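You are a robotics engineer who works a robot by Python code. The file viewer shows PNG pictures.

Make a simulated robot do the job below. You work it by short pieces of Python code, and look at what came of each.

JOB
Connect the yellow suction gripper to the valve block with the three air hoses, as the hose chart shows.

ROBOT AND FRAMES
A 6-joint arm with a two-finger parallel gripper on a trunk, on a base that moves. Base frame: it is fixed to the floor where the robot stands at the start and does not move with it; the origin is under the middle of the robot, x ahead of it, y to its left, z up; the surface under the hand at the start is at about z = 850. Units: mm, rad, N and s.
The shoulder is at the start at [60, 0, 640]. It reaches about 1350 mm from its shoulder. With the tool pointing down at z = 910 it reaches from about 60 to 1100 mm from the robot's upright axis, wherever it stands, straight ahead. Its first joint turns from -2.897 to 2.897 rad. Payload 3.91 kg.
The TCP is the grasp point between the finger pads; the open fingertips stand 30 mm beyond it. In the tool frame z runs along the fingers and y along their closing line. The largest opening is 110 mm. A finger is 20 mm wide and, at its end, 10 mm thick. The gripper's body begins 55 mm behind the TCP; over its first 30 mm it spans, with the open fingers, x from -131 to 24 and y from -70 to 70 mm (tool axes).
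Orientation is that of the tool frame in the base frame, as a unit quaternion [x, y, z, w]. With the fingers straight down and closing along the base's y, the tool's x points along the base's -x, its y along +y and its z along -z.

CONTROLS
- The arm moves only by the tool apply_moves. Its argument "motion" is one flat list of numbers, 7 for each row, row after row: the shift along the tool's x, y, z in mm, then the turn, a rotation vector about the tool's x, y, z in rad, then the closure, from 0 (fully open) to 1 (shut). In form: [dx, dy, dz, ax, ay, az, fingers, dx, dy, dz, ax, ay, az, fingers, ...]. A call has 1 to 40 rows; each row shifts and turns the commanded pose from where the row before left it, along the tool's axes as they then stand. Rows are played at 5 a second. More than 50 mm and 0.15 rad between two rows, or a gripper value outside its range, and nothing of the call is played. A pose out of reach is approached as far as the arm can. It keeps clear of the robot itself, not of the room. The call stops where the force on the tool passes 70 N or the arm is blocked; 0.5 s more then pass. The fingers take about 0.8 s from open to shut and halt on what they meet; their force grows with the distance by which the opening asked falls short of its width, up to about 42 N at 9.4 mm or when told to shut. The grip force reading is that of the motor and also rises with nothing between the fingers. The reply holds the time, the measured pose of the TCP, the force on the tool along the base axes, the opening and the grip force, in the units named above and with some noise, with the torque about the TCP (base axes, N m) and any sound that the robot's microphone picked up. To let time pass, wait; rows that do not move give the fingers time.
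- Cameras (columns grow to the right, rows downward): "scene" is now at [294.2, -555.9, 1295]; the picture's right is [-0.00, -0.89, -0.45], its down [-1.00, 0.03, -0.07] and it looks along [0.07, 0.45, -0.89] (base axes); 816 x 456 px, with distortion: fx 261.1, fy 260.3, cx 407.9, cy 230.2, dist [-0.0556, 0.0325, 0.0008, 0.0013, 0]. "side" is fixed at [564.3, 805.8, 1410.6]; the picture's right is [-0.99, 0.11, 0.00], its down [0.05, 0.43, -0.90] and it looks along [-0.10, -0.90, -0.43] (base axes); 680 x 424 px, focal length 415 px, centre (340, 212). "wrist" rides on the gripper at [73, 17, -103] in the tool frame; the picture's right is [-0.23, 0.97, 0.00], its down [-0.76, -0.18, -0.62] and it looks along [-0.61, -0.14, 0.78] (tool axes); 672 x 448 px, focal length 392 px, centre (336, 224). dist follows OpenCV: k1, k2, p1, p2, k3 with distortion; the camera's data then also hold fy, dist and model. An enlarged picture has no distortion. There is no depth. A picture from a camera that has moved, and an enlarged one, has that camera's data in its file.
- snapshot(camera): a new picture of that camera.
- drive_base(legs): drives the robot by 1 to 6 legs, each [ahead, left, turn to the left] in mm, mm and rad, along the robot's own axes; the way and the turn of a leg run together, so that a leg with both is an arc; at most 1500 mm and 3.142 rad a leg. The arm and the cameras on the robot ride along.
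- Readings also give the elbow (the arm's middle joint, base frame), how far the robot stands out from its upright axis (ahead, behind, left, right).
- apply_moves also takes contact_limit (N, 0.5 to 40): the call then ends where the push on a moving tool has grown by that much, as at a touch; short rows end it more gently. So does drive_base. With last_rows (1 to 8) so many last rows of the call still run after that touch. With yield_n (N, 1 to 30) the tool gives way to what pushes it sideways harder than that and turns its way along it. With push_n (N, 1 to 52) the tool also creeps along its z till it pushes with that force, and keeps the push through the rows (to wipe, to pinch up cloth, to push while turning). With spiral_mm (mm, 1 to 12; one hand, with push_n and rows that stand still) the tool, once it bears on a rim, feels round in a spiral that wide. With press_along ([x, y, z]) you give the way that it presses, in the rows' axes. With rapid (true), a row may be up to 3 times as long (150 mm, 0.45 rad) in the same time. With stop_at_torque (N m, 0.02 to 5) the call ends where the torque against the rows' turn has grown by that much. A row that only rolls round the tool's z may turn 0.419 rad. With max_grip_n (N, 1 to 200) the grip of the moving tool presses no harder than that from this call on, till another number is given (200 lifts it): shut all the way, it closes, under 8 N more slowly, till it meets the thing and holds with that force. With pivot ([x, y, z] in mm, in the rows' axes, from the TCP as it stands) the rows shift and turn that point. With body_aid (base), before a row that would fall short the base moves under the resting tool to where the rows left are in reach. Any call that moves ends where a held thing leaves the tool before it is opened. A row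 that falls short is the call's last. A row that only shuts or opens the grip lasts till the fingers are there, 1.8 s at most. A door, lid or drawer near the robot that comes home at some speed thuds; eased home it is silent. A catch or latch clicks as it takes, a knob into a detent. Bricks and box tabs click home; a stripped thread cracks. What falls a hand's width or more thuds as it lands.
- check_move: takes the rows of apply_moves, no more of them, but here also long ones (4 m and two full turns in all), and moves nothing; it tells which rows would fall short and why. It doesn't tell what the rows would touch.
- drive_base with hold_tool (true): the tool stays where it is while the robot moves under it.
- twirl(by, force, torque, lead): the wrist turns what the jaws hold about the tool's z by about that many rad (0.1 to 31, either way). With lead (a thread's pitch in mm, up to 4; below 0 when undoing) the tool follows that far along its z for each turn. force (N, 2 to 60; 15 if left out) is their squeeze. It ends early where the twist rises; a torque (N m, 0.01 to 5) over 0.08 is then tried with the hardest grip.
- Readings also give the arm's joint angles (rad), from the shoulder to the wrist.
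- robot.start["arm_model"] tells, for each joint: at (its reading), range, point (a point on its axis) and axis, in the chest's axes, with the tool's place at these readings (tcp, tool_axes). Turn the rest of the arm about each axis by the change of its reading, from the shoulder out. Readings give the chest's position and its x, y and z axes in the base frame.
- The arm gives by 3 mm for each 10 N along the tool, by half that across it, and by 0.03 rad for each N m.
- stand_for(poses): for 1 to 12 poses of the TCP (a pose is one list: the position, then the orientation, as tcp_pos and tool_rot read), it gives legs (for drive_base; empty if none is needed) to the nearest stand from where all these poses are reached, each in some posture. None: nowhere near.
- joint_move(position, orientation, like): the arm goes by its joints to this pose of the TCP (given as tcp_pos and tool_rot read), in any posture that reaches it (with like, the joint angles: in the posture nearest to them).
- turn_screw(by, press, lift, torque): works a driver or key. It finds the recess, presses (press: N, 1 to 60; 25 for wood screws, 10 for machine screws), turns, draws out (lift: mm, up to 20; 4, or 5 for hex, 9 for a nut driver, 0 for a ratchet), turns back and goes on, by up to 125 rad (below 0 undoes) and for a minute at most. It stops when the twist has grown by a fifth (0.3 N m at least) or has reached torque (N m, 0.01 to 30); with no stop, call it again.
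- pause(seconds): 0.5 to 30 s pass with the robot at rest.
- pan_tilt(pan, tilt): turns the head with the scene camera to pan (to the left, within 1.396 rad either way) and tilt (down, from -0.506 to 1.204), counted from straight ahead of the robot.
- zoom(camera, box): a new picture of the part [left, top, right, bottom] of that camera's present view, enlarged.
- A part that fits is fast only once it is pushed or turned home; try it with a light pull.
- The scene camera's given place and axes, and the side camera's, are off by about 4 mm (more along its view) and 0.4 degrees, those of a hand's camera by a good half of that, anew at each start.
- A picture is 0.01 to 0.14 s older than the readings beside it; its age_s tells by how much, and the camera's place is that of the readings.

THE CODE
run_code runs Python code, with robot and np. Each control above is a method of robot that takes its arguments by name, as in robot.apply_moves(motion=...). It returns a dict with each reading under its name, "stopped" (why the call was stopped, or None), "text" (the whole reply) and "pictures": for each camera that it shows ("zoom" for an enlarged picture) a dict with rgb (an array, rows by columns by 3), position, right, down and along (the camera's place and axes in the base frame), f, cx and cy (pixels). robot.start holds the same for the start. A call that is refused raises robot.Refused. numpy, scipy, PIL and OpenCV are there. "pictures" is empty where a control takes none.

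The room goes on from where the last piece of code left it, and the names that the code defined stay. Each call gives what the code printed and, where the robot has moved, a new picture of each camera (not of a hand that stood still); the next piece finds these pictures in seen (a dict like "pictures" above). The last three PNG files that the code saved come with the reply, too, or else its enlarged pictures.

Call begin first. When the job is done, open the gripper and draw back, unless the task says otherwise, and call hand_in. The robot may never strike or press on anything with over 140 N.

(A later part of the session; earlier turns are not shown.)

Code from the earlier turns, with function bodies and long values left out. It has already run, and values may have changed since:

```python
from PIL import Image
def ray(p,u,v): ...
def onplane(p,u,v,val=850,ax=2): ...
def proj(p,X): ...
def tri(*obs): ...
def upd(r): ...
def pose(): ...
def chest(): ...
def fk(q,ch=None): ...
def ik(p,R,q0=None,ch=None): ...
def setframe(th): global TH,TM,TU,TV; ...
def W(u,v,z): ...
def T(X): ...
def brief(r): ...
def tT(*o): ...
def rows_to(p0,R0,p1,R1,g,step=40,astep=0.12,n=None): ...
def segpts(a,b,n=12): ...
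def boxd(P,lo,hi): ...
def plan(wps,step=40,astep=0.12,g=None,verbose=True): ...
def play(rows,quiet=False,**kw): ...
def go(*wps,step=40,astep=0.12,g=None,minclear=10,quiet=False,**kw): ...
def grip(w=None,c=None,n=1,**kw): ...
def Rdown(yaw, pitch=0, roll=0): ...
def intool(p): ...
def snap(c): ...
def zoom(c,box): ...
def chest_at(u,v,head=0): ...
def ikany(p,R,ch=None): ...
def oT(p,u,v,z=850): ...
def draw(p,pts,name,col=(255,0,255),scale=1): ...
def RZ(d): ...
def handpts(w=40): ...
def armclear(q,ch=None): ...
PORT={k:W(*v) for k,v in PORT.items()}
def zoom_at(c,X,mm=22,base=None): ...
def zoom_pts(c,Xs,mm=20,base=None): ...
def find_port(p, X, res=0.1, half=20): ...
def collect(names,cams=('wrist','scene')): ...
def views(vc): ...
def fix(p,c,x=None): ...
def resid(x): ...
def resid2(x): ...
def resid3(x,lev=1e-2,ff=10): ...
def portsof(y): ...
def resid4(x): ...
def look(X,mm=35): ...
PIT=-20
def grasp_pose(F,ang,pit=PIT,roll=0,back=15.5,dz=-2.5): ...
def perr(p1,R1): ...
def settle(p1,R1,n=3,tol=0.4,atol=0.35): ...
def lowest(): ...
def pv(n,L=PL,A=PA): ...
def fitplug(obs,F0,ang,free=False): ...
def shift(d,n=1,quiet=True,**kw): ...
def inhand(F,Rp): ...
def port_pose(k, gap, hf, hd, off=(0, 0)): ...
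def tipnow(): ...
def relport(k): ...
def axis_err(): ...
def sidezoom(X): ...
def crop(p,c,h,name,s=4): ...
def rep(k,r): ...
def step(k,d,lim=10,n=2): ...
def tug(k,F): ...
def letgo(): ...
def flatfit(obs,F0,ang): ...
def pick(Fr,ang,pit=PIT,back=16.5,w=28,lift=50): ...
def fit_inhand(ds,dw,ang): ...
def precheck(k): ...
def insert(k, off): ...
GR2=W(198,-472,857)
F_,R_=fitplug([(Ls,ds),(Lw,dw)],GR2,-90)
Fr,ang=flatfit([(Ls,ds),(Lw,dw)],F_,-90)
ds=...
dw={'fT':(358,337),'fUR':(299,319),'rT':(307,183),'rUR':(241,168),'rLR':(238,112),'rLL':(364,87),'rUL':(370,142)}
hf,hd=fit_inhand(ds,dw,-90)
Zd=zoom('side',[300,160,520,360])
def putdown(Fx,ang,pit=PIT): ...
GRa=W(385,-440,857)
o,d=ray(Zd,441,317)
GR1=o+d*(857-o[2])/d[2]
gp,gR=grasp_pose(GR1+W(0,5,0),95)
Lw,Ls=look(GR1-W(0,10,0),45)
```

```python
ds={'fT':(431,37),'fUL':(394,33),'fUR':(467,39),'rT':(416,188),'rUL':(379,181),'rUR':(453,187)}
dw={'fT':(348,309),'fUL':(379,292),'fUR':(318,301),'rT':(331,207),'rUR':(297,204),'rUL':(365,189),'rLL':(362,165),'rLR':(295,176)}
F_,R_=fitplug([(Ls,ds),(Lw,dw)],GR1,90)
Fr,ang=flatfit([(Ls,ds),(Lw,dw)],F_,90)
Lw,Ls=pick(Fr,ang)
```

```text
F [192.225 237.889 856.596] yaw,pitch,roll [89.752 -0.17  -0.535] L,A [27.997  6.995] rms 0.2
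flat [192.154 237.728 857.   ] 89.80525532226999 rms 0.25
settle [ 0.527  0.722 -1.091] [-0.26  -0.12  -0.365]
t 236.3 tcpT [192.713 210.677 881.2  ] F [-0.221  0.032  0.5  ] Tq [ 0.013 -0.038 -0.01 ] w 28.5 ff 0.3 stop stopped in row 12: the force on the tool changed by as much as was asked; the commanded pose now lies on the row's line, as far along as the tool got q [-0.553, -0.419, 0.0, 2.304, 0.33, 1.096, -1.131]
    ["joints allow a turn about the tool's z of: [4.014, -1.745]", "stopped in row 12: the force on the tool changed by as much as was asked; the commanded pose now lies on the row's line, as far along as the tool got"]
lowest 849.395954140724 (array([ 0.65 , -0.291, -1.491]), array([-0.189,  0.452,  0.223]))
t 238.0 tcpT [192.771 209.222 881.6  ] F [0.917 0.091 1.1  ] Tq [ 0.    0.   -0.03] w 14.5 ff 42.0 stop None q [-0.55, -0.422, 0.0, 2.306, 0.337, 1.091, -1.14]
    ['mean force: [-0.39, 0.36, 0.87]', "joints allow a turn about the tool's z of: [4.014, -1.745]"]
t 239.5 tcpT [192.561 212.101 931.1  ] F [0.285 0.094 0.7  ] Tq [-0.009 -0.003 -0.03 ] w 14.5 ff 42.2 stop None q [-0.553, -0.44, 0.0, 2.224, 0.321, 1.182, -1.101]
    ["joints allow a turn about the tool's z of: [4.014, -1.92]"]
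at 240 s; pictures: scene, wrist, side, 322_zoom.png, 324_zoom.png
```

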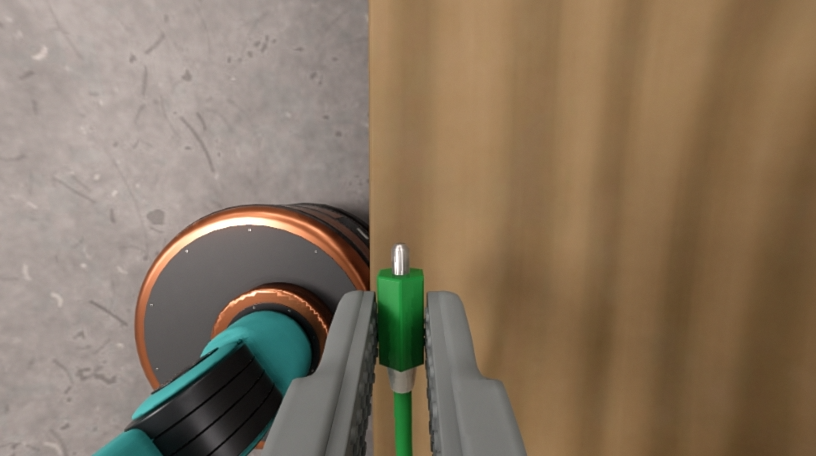

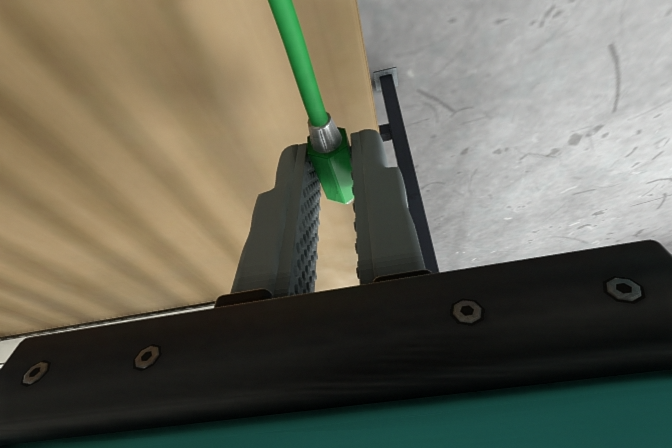

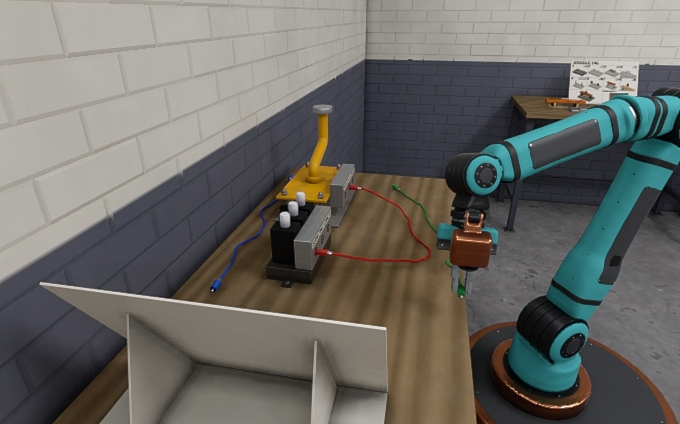

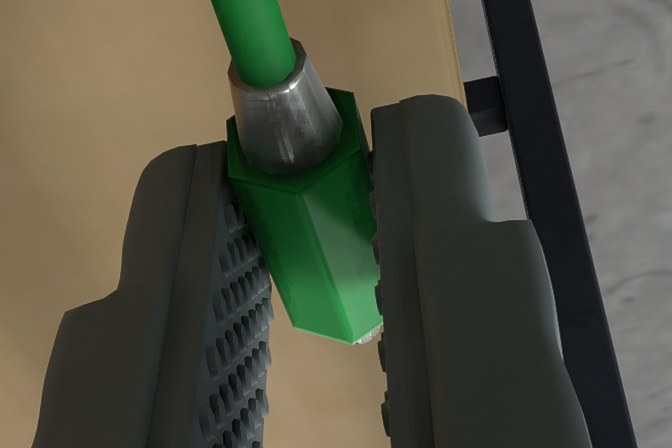

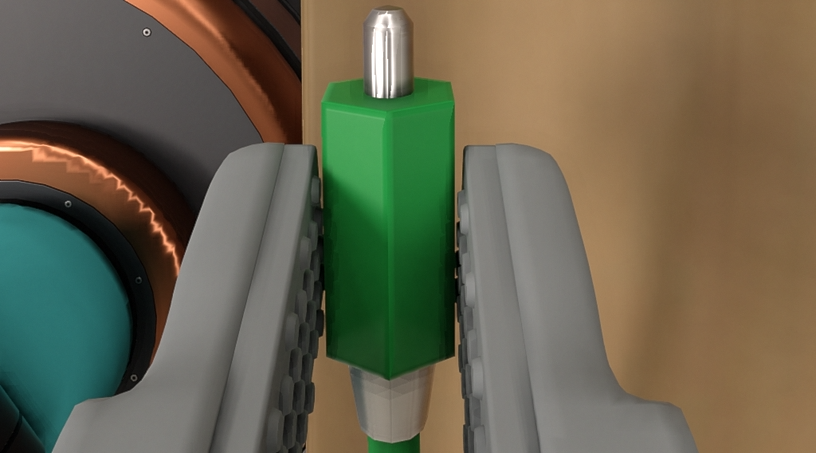

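```python
ds={'fT':(388,114),'fUL':(321,102),'fUR':(455,102),'fLL':(329,82),'fLR':(450,82),'rT':(390,381),'rUL':(326,356),'rUR':(454,356)}
dw={'fT':(353,344),'fUR':(293,326),'rT':(298,194),'rUR':(228,177),'rLR':(226,119),'rLL':(354,92),'rUL':(361,150)}
hf,hd=fit_inhand(ds,dw,90)
r=go((W(290,215,985),Rdown(255,-20)),(W(380,190,1000),Rdown(230,-20)),step=20,astep=0.08)
Zd=zoom('side',[300,160,520,360])
r=go((W(410,100,995),Rdown(200,-20)),step=20,astep=0.08)
Zd=zoom('side',[300,160,520,360])
```

```text
F [192.005 237.759 905.563] yaw,pitch,roll [90.32  -0.492  1.019] L,A [28.001  6.996] rms 0.06
in hand: F [-15.66    0.451  32.965] dir [-0.942  0.003  0.337] pitch 19.7
F [193.004 236.451 906.263] yaw,pitch,roll [90.547  0.322  0.623] L,A [28.     6.999] rms 0.05
in hand: F [-14.673  -0.543  31.853] dir [-0.937  0.007  0.35 ] pitch 20.5
F [192.374 237.658 905.463] yaw,pitch,roll [91.189 -0.241  0.654] L,A [28.002  7.008] rms 0.41
in hand: F [-15.53    0.082  33.023] dir [-0.94   0.018  0.341] pitch 19.9
plan rows 12 ikerr 0.0 maxdq 0.13 clear ('hand-valve', 103) qend [-0.372 -0.228  0.     1.949  0.182  1.116 -0.543]
t 243.0 tcpT [ 379.929  188.472 1000.5  ] F [ 0.065  0.442 -0.1  ] Tq [ 0.006 -0.019 -0.01 ] w 14.5 ff 41.6 stop None q [-0.377, -0.23, 0.0, 1.946, 0.176, 1.122, -0.531]
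    ["joints allow a turn about the tool's z of: [3.491, -2.443]"]
plan rows 7 ikerr 0.0 maxdq 0.11 clear ('hand-sil', 86) qend [-0.239 -0.245  0.     1.97   0.041  1.069 -0.11 ]
t 245.0 tcpT [410.353 100.156 995.   ] F [-0.379  0.191  0.   ] Tq [ 0.003 -0.009 -0.03 ] w 14.5 ff 42.4 stop None q [-0.25, -0.251, 0.0, 1.972, 0.03, 1.066, -0.093]
    ["joints allow a turn about the tool's z of: [2.967, -2.793]"]
at 245 s; pictures: scene, wrist, side, 327_zoom.png, 329_zoom.png
```

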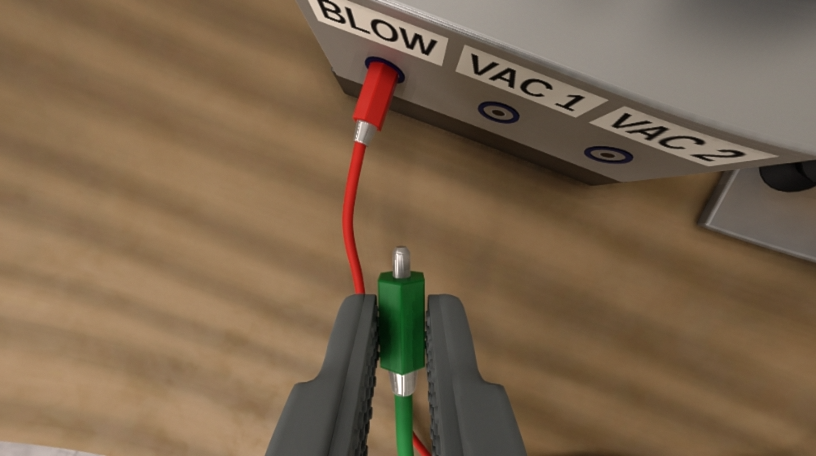

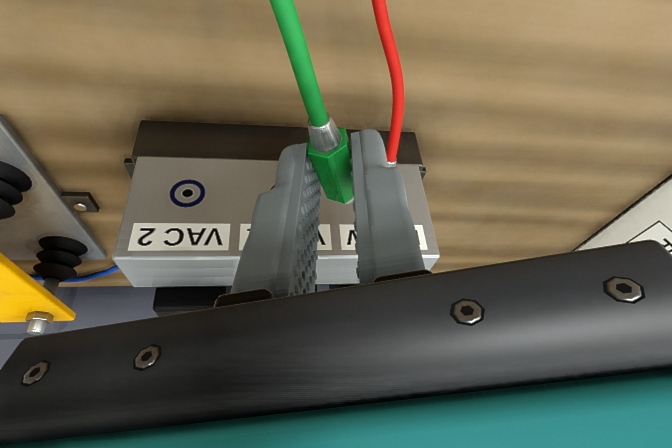

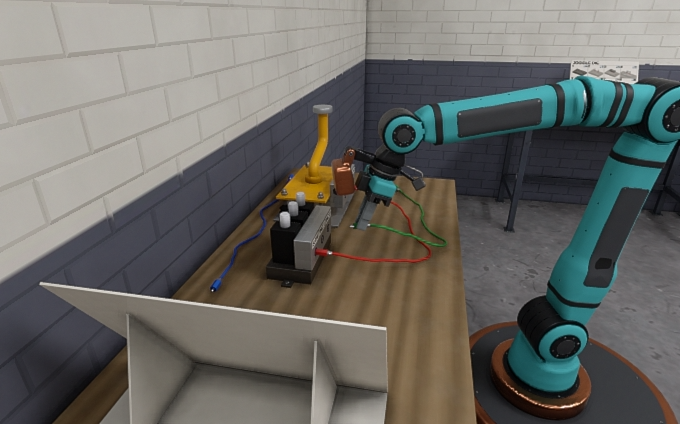

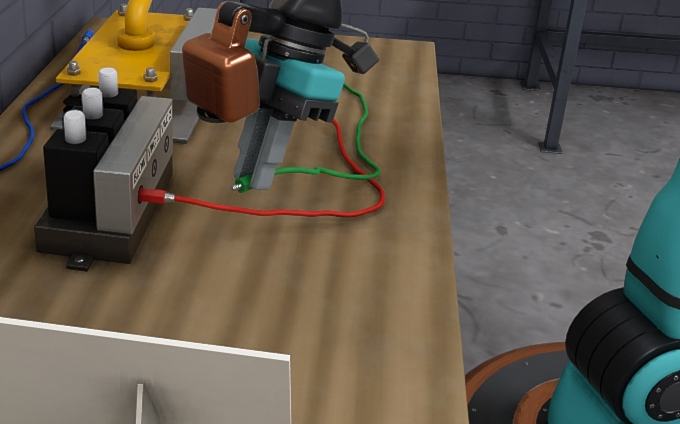

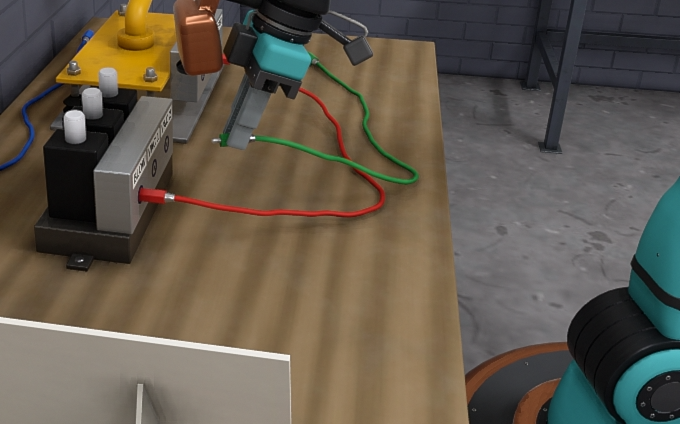

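```python
pp,pR=port_pose('VAC2',40,hf,hd);print(T(pp))
r=go((pp+W(-10,10,30),pR),(pp+W(-10,0,2),pR),(pp,pR),step=15,astep=0.08)
Zs,Zw,Zd=precheck('VAC2')
```

```text
[448.176  27.812 940.471]
plan rows 8 ikerr 0.0 maxdq 0.10 clear ('hand-valve', 32) qend [-0.123 -0.191  0.     2.024 -0.053  0.963  0.159]
t 247.1 tcpT [447.198  28.481 941.4  ] F [-0.063  0.19  -0.4  ] Tq [-0.009 -0.003 -0.02 ] w 14.5 ff 41.7 stop None q [-0.127, -0.194, 0.0, 2.023, -0.058, 0.972, 0.161]
    ["joints allow a turn about the tool's z of: [2.793, -3.142]"]
rel by readings [-32.014   0.87    0.553] [ 0.321 -0.453]
wrist sees VAC1 offset [ 0.     0.982 -0.909]
scene pred port [388.084  36.307] tip [379.258 324.024]
s.png origin 266 151 scale 5
side pred port [179.016 292.061] tip [541.523 327.713] px/mm 11.653887938525346
at 248 s; pictures: scene, wrist, side, s.png, h.png
```

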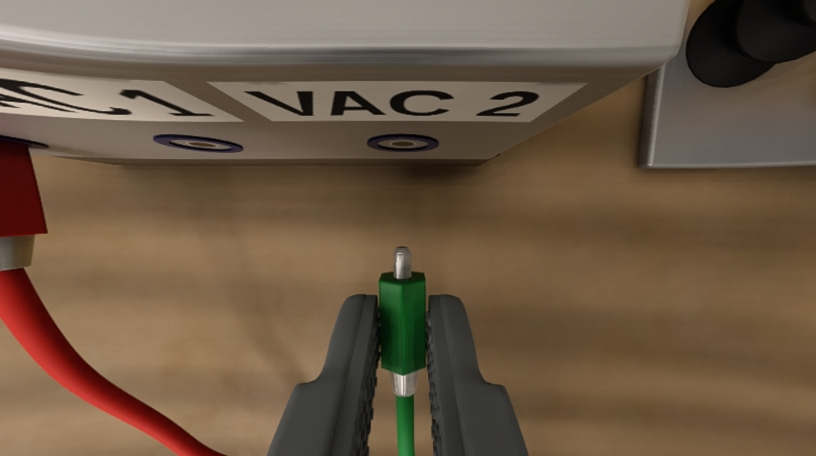

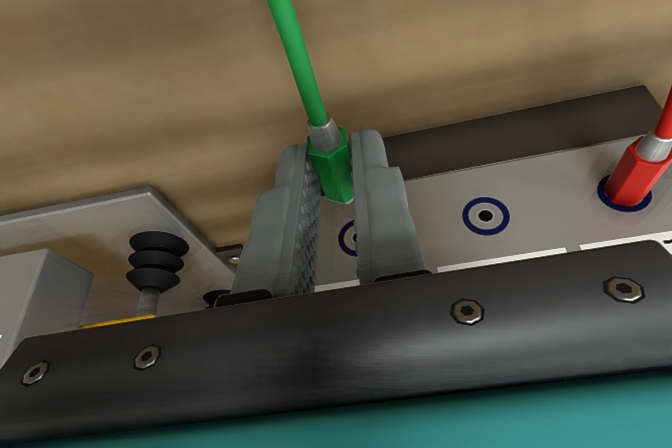

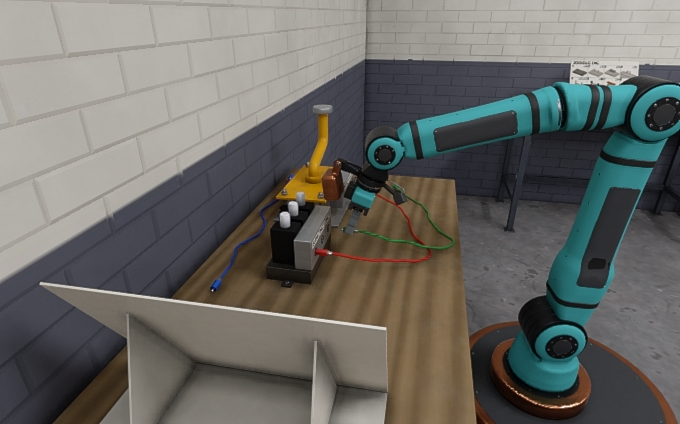

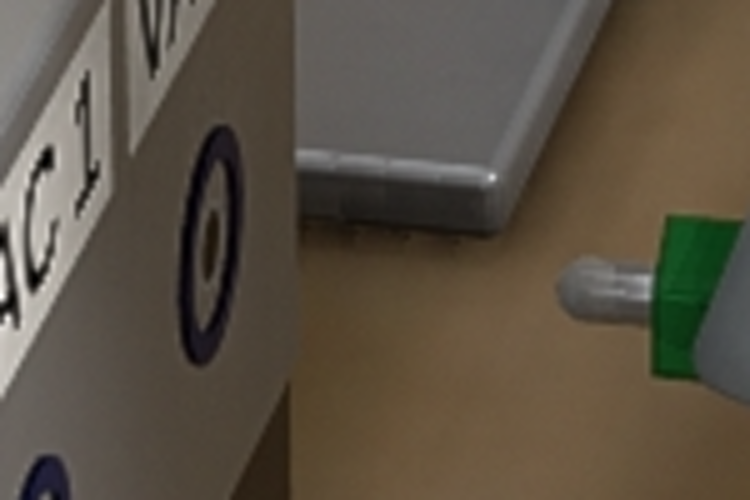

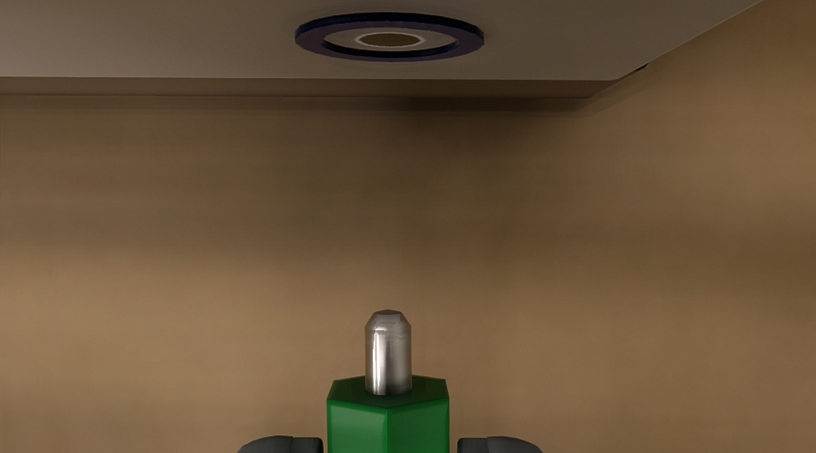

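```python
ok,F=insert('VAC2',(0.0,-0.6));print(ok)
Zd=sidezoom(PORT['VAC2']);crop(Zd,proj(Zd,PORT['VAC2'])+[20,-8],50,'s.png',5)
if ok: held=tug('VAC2',F)
```

```text
want [0.87  1.153] now [-4.438  1.205  0.353]
rel [-1.2 -0.3  1.7] F [ 0.2 -0.3 -0.2] w 14.5 []
rel [ 0.5 -0.   0.7] F [-1.3 -0.1 -1.1] w 14.5 []
rel [ 1.3 -0.3  0.9] F [-3.5 -0.9 -2.4] w 14.5 []
rel [3.9 0.4 0.2] F [-5.3 -0.6 -2.3] w 14.5 []
rel [4.4 1.5 0.6] F [-7.8 -0.9  0.5] w 14.5 []
rel [ 4.5 -0.1  0.3] F [-10.7  -0.7   0.4] w 14.5 []
rel [6.7 0.7 0.4] F [-10.6  -0.5  -0.4] w 14.5 []
rel [ 8.8 -0.7  1.4] F [-10.4  -0.9  -0.6] w 14.5 ['heard: snap']
rel [10.   0.2  0.2] F [-14.9  -0.9  -0.7] w 14.5 []
rel [10.   0.1  0.2] F [-20.6  -1.2  -1.2] w 14.5 []
True
s.png origin 246 151 scale 5
rel [10.   0.2  0.3] F [-14.9  -1.   -0.6] w 14.5 []
rel [10.   0.2  0.2] F [-9.5 -1.2 -0.6] w 14.5 []
rel [10.   0.2  0.3] F [-1.3 -0.6  0.2] w 14.5 []
rel [10.   0.3  0.4] F [ 4.5 -0.3  0.5] w 14.5 []
rel [ 8.7 -0.  -0.2] F [10.2 -0.1 -1.1] w 14.5 []
HELD
rel [ 8.7 -0.2 -0.1] F [-2.8 -0.8 -2.4] w 14.5 []
at 269 s; pictures: scene, wrist, side, s.png
```

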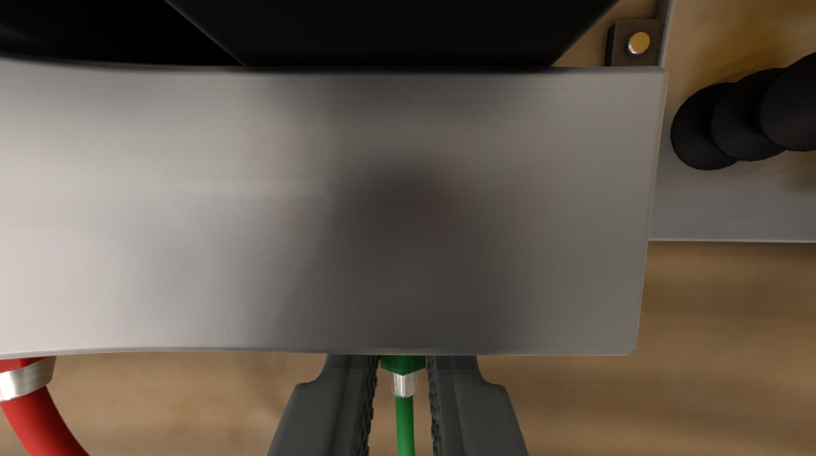

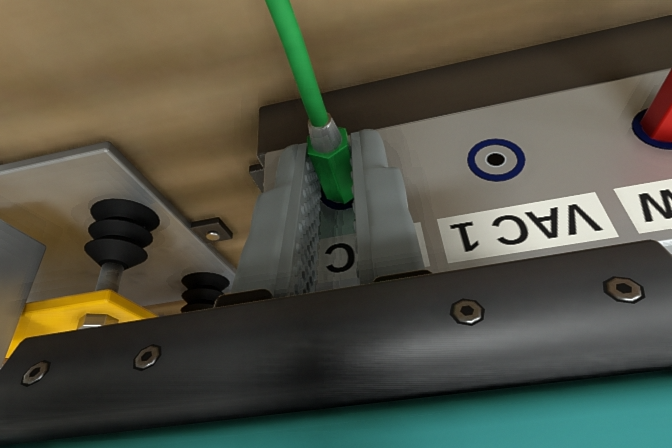

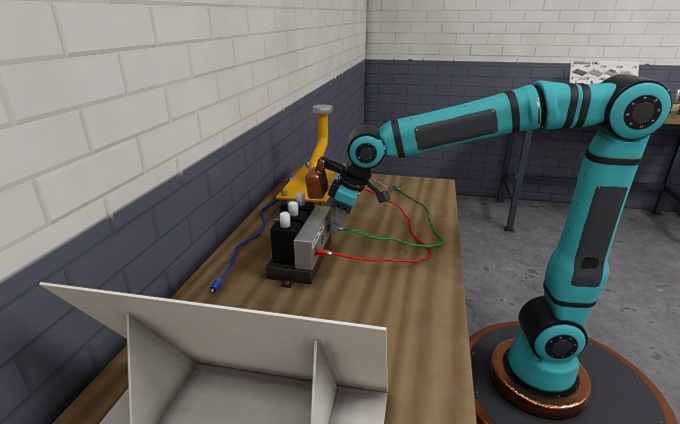

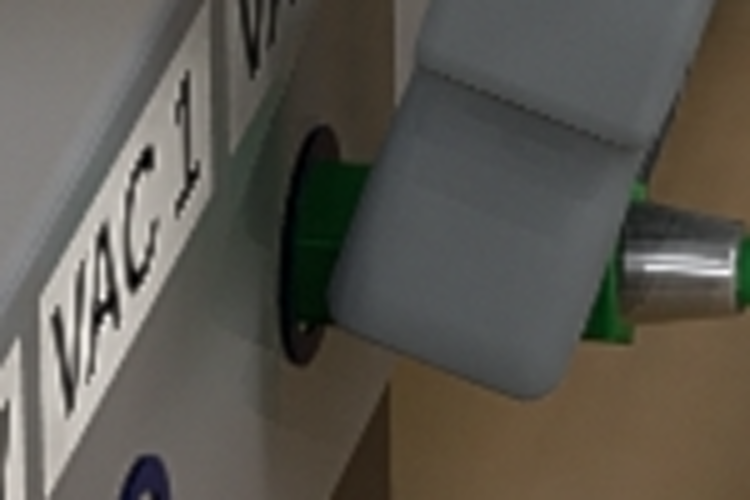

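```python
letgo()
Zd=sidezoom(PORT['VAC2']+W(0,50,0));crop(Zd,proj(Zd,PORT['VAC2']+W(-15,60,0)),110,'s.png',2.5)
gp,gR=grasp_pose(GRa,-58)
go((W(380,-200,1050),Rdown(165,-20)),(gp+[0,0,60],gR),g=1-34/110)
Lw,Ls=look(GRa+W(-7,12,0),40)
Image.fromarray(Lw['rgb']).save('w.png');Image.fromarray(Ls['rgb']).save('h.png')
```

```text
s.png origin 166 114 scale 2.5
plan rows 13 ikerr 0.0 maxdq 0.10 clear ('hand-grip', 83) qend [ 0.666 -0.091  0.     1.928 -0.142  0.981  0.42 ]
t 276.7 tcpT [ 372.903 -418.947  942.5  ] F [-0.539 -0.282  0.6  ] Tq [0.009 0.003 0.   ] w 34.4 ff 0.2 stop None q [0.658, -0.096, 0.0, 1.93, -0.147, 0.981, 0.428]
    ["joints allow a turn about the tool's z of: [2.443, -3.316]"]
at 277 s; pictures: scene, wrist, side, s.png, w.png, h.png
```

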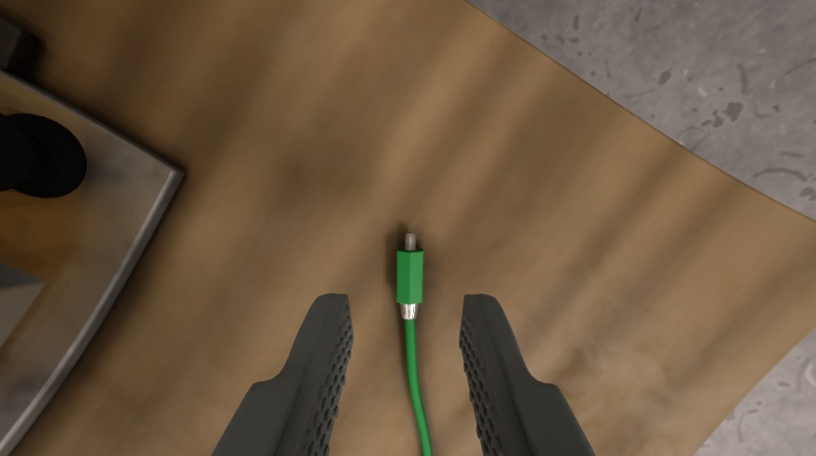

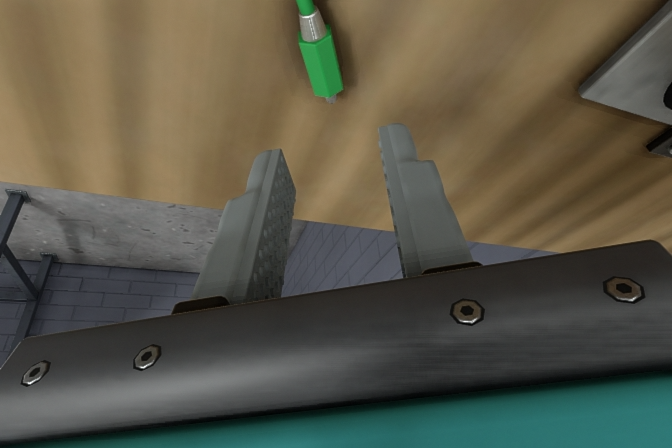

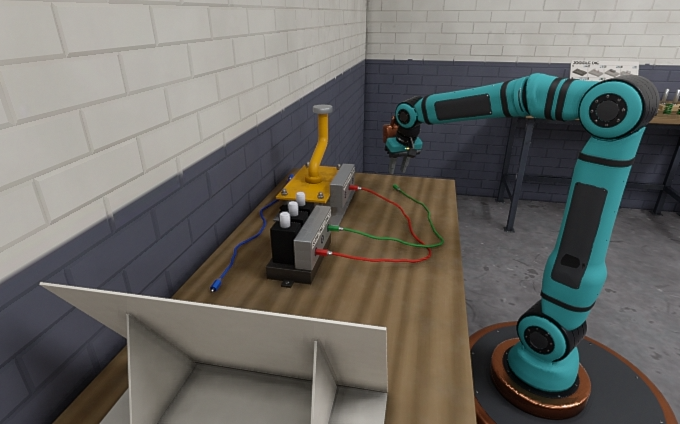

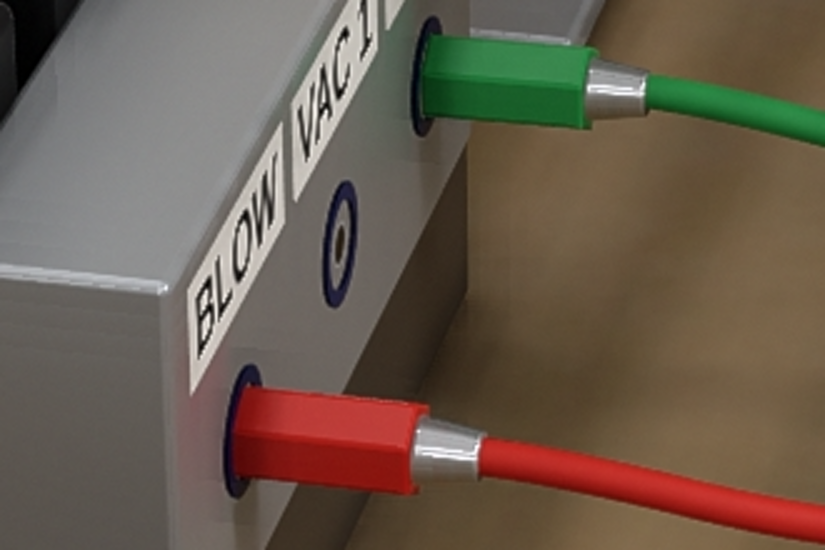

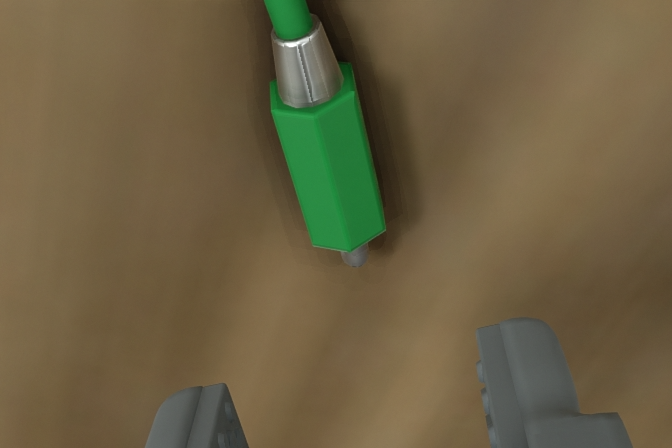

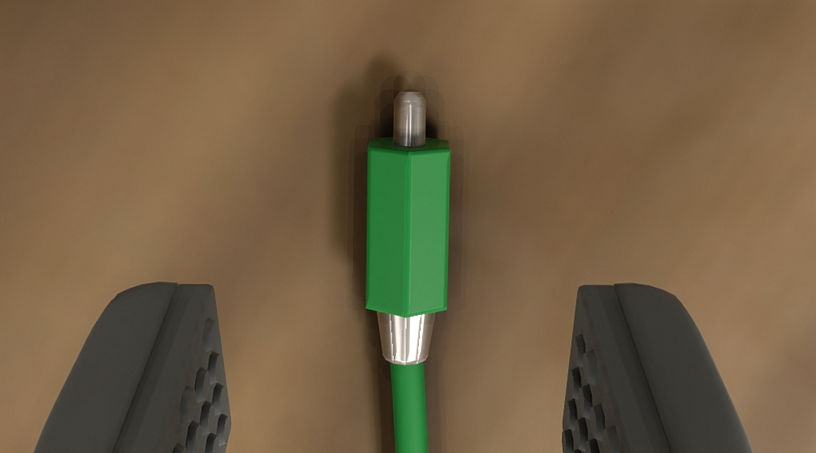

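```python
ds={'fT':(410,152),'fUL':(367,148),'fUR':(451,149),'rT':(407,317),'rUL':(365,308),'rUR':(447,310)}
dw={'fT':(347,252),'fUL':(386,231),'fUR':(312,246),'rT':(315,117),'rUR':(271,111),'rUL':(356,90),'rLL':(351,63),'rLR':(270,82)}
F_,R_=fitplug([(Ls,ds),(Lw,dw)],GRa,-58)
Fr,ang=flatfit([(Ls,ds),(Lw,dw)],F_,-58)
Lw,Ls=pick(Fr,ang)
```

```text
F [ 384.659 -440.074  858.025] yaw,pitch,roll [-59.155  -0.412   1.72 ] L,A [27.987  6.993] rms 0.4
flat [ 384.573 -440.342  857.   ] -59.32864167912349 rms 0.52
settle [ 0.398 -1.932 -0.591] [-0.045 -0.053 -0.012]
t 283.4 tcpT [ 369.564 -415.519  881.   ] F [-0.537  0.034  1.   ] Tq [-0.003  0.009  0.06 ] w 28.0 ff 0.0 stop stopped in row 13: the force on the tool changed by as much as was asked; the commanded pose now lies on the row's line, as far along as the tool got q [0.654, -0.075, 0.0, 2.023, -0.171, 0.876, 0.482]
    ["joints allow a turn about the tool's z of: [2.443, -3.491]", "stopped in row 13: the force on the tool changed by as much as was asked; the commanded pose now lies on the row's line, as far along as the tool got"]
lowest 849.3741267000572 (array([-1.358,  1.806, -1.691]), array([-0.012,  0.034, -0.096]))
t 284.9 tcpT [ 369.312 -415.391  881.   ] F [-0.666 -0.535  1.   ] Tq [ 0.016  0.016 -0.02 ] w 14.3 ff 42.2 stop None q [0.654, -0.075, 0.0, 2.021, -0.169, 0.881, 0.482]
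    ['mean force: [-0.11, 0.05, 0.29]', "joints allow a turn about the tool's z of: [2.443, -3.491]"]
t 287.0 tcpT [ 370.101 -415.869  932.7  ] F [-0.569  0.129 -0.5  ] Tq [ 0.013 -0.006  0.02 ] w 14.3 ff 42.4 stop None q [0.656, -0.098, 0.0, 1.95, -0.157, 0.974, 0.461]
    ["joints allow a turn about the tool's z of: [2.443, -3.316]"]
at 288 s; pictures: scene, wrist, side, 376_zoom.png, 378_zoom.png
```

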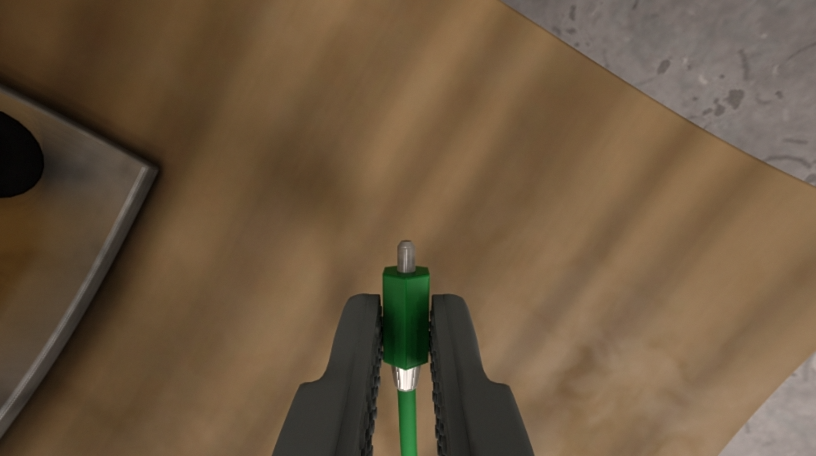

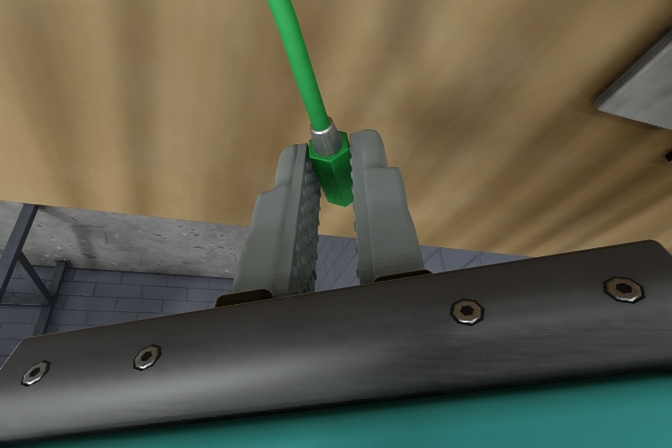

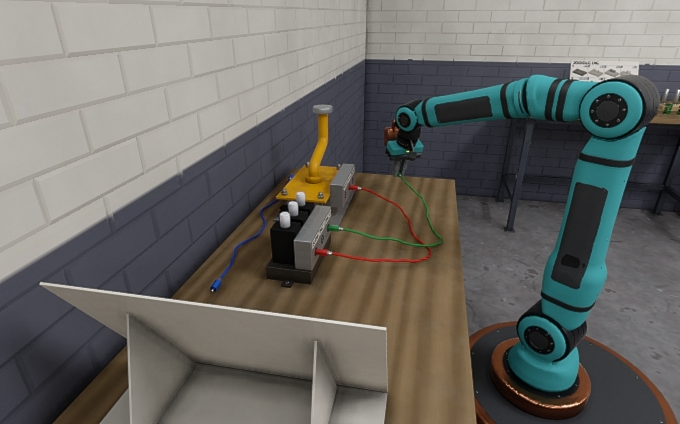

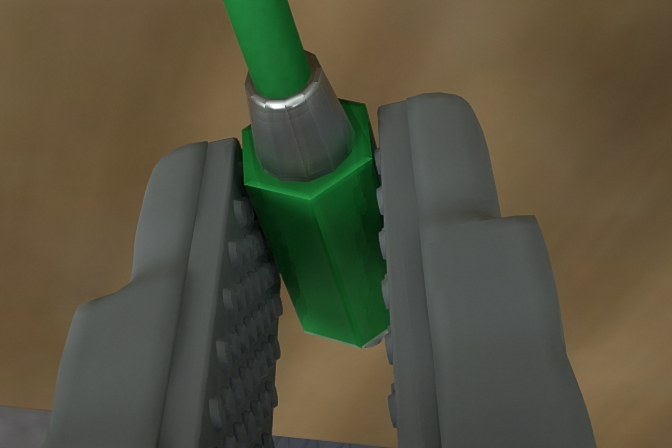

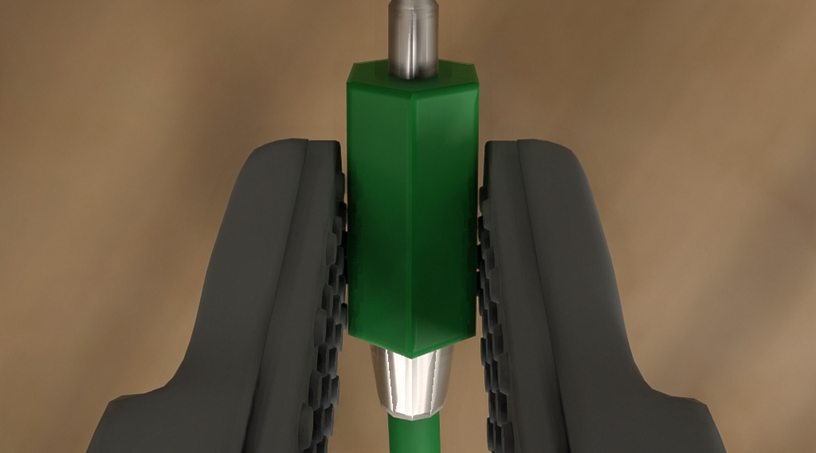

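```python
ds={'fT':(413,95),'fUL':(346,82),'fUR':(479,84),'fLL':(353,63),'fLR':(474,64),'rT':(412,360),'rUL':(348,334),'rUR':(475,335)}
dw={'fT':(362,348),'fUR':(304,331),'rT':(311,200),'rUR':(244,184),'rLR':(242,128),'rLL':(366,103),'rUL':(373,158)}
hf,hd=fit_inhand(ds,dw,-59)
pp,pR=port_pose('FRONT',40,hf,hd);print(T(pp))
r=go((W(400,-370,990),Rdown(140,-20)),(W(430,-270,1000),Rdown(165,-20)),(pp+W(-3,8,50),pR),(pp+W(-3,5,5),pR),(pp,pR),step=18,astep=0.08)
Zs,Zw,Zd=precheck('FRONT')
```

```text
F [ 382.199 -440.74   906.299] yaw,pitch,roll [-59.585  -0.441   0.353] L,A [28.001  6.997] rms 0.06
in hand: F [-17.952  -0.953  34.11 ] dir [-0.943 -0.001  0.332] pitch 19.4
F [ 384.589 -440.47   905.679] yaw,pitch,roll [-59.312  -0.393   0.388] L,A [28.  7.] rms 0.03
in hand: F [-18.664   1.243  35.026] dir [-0.943  0.003  0.333] pitch 19.4
F [ 382.874 -440.498  906.295] yaw,pitch,roll [-60.817  -0.22    0.194] L,A [27.998  6.979] rms 0.73
in hand: F [-18.076  -0.248  34.159] dir [-0.942 -0.023  0.335] pitch 19.6
[ 444.973 -192.138  940.84 ]
plan rows 20 ikerr 0.0 maxdq 0.11 clear ('hand-grip', 32) qend [ 0.334 -0.16   0.     1.995  0.129  0.985 -0.375]
t 292.8 tcpT [ 445.544 -192.083  941.7  ] F [ 0.414  0.662 -0.5  ] Tq [-0.006  0.051  0.02 ] w 14.3 ff 42.3 stop None q [0.332, -0.166, 0.0, 1.997, 0.129, 0.986, -0.377]
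    ["joints allow a turn about the tool's z of: [3.316, -2.618]"]
rel by readings [-30.462  -0.109   0.645] [ 0.123 -0.023]
wrist sees REAR offset [-0.     0.784  0.508]
scene pred port [387.755  12.933] tip [387.82  285.073]
s.png origin 266 151 scale 5
side pred port [179.079 292.966] tip [474.834 311.629] px/mm 9.854086581751691
at 293 s; pictures: scene, wrist, side, s.png, h.png
```

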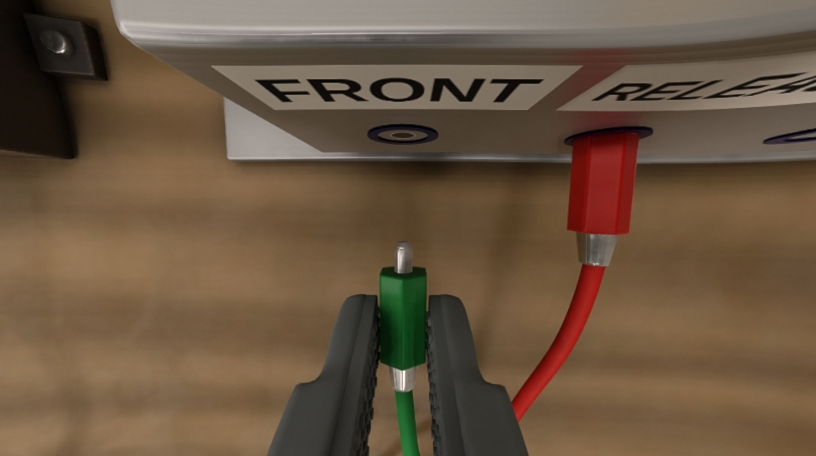

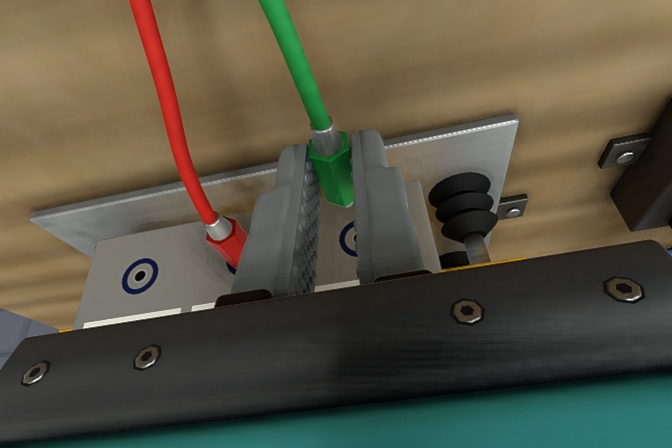

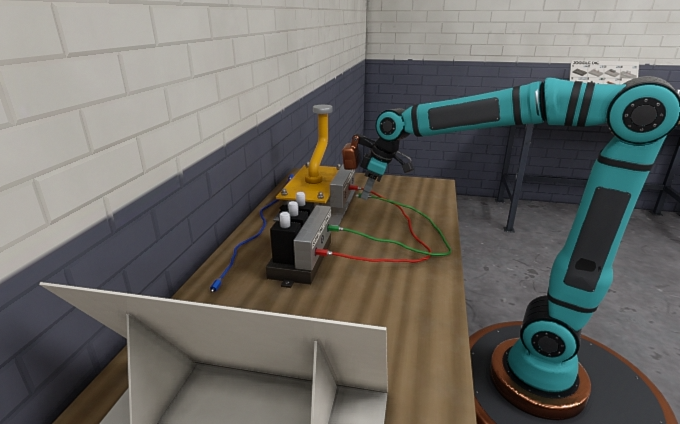

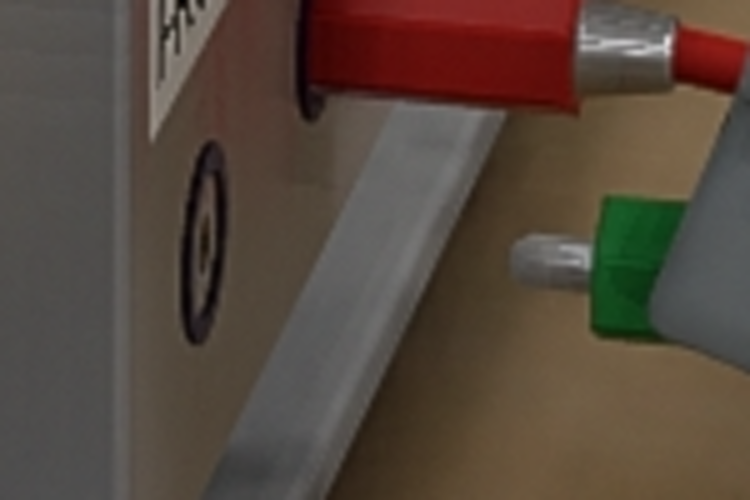

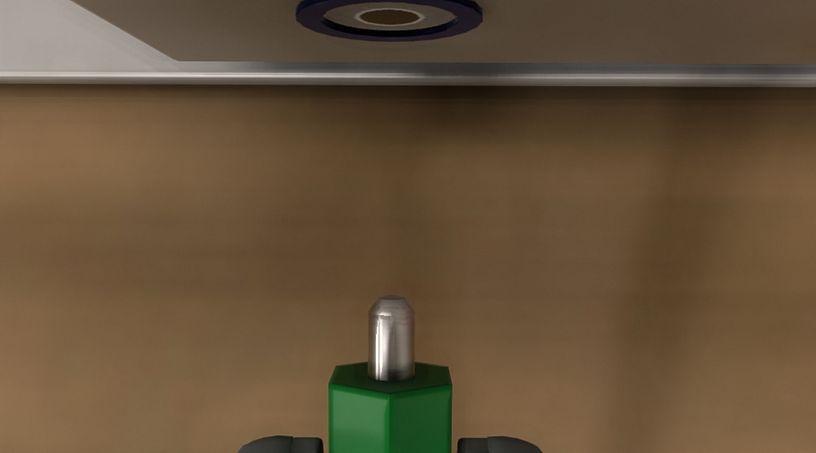

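```python
def tug(k,F):
    for i in range(16):
        d=-2.0 if F[0]<-9 else (-1.0 if F[0]<-1 else -0.7)
        r,F=step(k,(d,0,0),lim=15)
        if F[0]>3.5 or relport(k)[0]<6.0: break
    held=F[0]>3.5 and relport(k)[0]>7
    print('HELD' if held else 'NOT HELD')
    if held: r,F=step(k,(F[0]/4,0,0),lim=15)
    return held
ok,F=insert('FRONT',(-0.35,0.9));print(ok)
Zd=sidezoom(PORT['FRONT']);crop(Zd,proj(Zd,PORT['FRONT'])+[20,-8],50,'s.png',5)
if ok: held=tug('FRONT',F)
```

```text
want [ 0.241 -0.255] now [-5.827  0.206  0.045]
rel [-2.4 -0.1 -0.3] F [0.  0.2 0.2] w 14.3 []
rel [-0.3  0.9  0.4] F [ 0.3 -0.2 -0.2] w 14.3 []
rel [ 1.6  0.7 -0.7] F [-0.4 -0.4 -0.5] w 14.3 []
rel [ 2.6  0.1 -1.1] F [-2.9  0.9  0.2] w 14.3 []
rel [3.  0.6 0.3] F [-4.7 -1.2  0.5] w 14.3 []
rel [ 3.3  0.1 -1.6] F [-7.1  0.2  0.7] w 14.3 []
rel [ 5.5  0.7 -0.6] F [-9.8  0.9  1.1] w 14.3 []
rel [ 6.5 -0.3 -1.3] F [-13.2  -2.    1.6] w 14.3 []
rel [ 9.   0.1 -1. ] F [-10.   -2.4   1. ] w 14.3 ['heard: snap']
rel [10.3 -0.3  0.1] F [-10.8  -0.4   1.3] w 14.3 []
rel [10.3 -0.2  0. ] F [-16.2   1.1   0.6] w 14.3 []
rel [10.2 -0.3  0. ] F [-24.6   0.9  -0.5] w 14.3 []
True
s.png origin 246 151 scale 5
rel [10.3 -0.3 -0. ] F [-21.7   0.7  -0.3] w 14.3 []
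rel [10.3 -0.2  0. ] F [-13.5   0.1   0.6] w 14.3 []
rel [10.2 -0.3 -0. ] F [-4.6  0.6  1.8] w 14.3 []
rel [10.3 -0.2  0.1] F [0.3 1.5 0.7] w 14.3 []
rel [10.2 -0.2  0.1] F [3.6 1.5 0.4] w 14.3 []
HELD
rel [10.2 -0.3  0.1] F [0.8 1.7 0.7] w 14.3 []
at 317 s; pictures: scene, wrist, side, s.png
```

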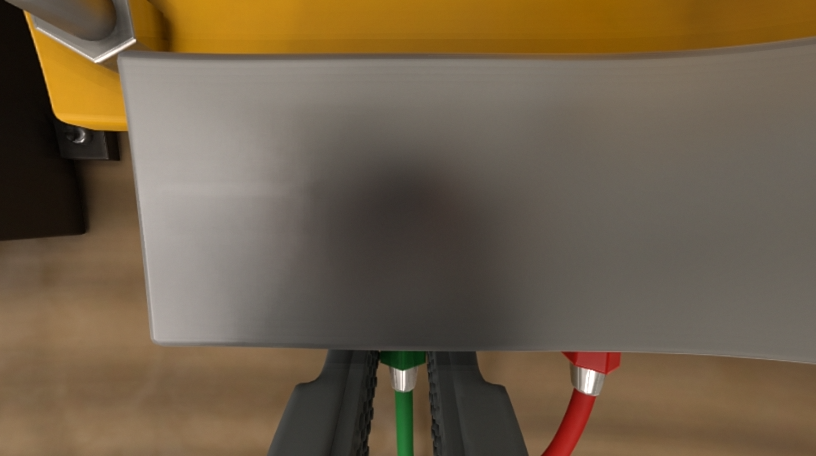

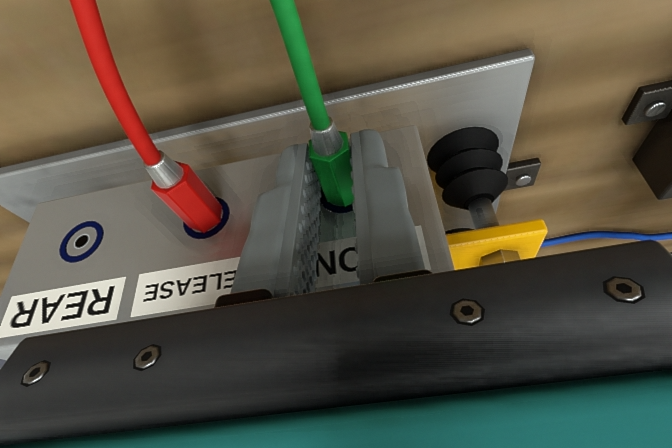

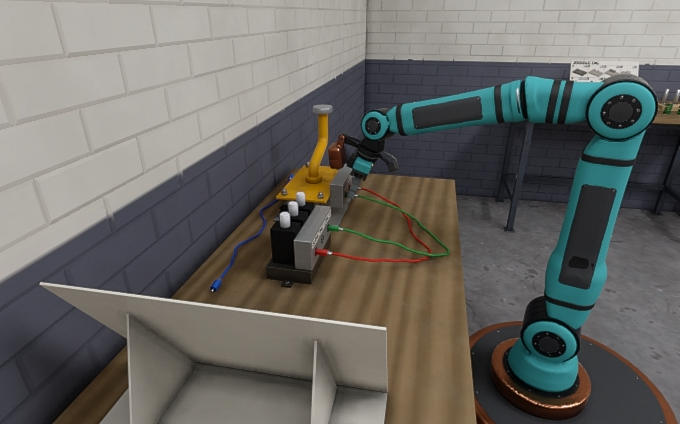

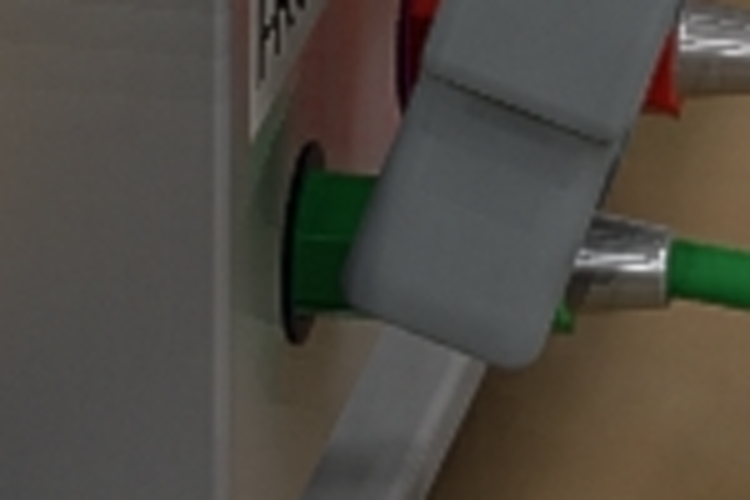

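```python
letgo()
go((W(420,-100,1120),Rdown(180,-20)),quiet=True)
r=upd(robot.drive_base(legs=[[40,284,0]]));brief(r);print(T([*r['robot x, y, heading'][:2],0]))
go((W(600,260,1130),Rdown(215,-20)),g=0.0)
B2=fix(snap('scene'),'scene');B2w=fix(snap('wrist'),'wrist')
path=[(W(723,216,883),Rdown(270,-20)),(W(720,260,1100),Rdown(270,-45)),(W(690,340,1300),Rdown(250,-65)),(W(620,380,1480),Rdown(220,-75)),(W(480,380,1610),Rdown(200,-75)),(W(370,330,1610),Rdown(170,-70)),(W(370,280,1450),Rdown(140,-60)),(W(370,100,1250),Rdown(120,-45)),(W(370,-150,1080),Rdown(130,-30)),(W(420,-312,960),Rdown(180,-20))]
q=None
for p_,R_ in path:
    q,e=ik(p_,R_,q);print(T(p_),q,round(e,1),armclear(q))
```

```text
t 323.2 tcpT [ 455.937  184.949 1119.4  ] F [-0.064 -0.126 -0.4  ] Tq [-0.009 -0.003 -0.01 ] w 28.2 ff 0.1 stop None q [0.15, -0.246, 0.0, 1.738, 0.047, 1.307, -0.145]
[-113.75   241.761    0.   ]
plan rows 6 ikerr 0.0 maxdq 0.11 clear ('hand-wall', 110) qend [ 0.061  0.016  0.     1.472  0.217  1.377 -0.672]
t 325.0 tcpT [ 598.51   261.646 1130.8  ] F [-0.156  0.475  0.   ] Tq [ 0.063 -0.032 -0.02 ] w 109.9 ff 0.0 stop None q [0.054, 0.009, 0.0, 1.475, 0.211, 1.377, -0.663]
    ["joints allow a turn about the tool's z of: [3.665, -2.269]"]
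[723. 216. 883.] [ 0.144  0.343  0.     1.506  0.357  1.353 -1.791] 0.0 ('hand-wall', 12)
[ 720.  260. 1100.] [ 0.184  0.333  0.     1.211  0.783  1.71  -1.674] 0.0 ('hand-wall', 15)
[ 690.  340. 1300.] [ 0.135  0.2    0.     1.129  1.094  1.473 -1.256] 0.0 ('hand-wall', 55)
[ 620.  380. 1480.] [ 0.006  0.026  0.     1.046  0.815  1.011 -0.721] 0.0 ('upper-table', 130)
[ 480.  380. 1610.] [-0.168 -0.064  0.     0.821  0.185  1.084 -0.13 ] 0.0 ('upper-table', 150)
[ 370.  330. 1610.] [-0.445 -0.176  0.     0.873 -0.606  1.343  0.402] 0.0 ('upper-table', 167)
[ 370.  280. 1450.] [-0.458 -0.278  0.     1.287 -0.921  1.549  0.895] 0.0 ('upper-table', 179)
[ 370.  100. 1250.] [ 0.079 -0.363  0.     1.674 -0.641  1.37   0.962] 0.0 ('upper-table', 192)
[ 370. -150. 1080.] [ 0.745 -0.196  0.     1.801 -0.079  1.018  0.165] 0.0 ('upper-table', 167)
[ 420. -312.  960.] [ 0.961  0.167  0.     1.606  0.309  1.178 -1.04 ] 0.0 ('hand-grip', 55)
at 325 s; pictures: scene, wrist, side
```

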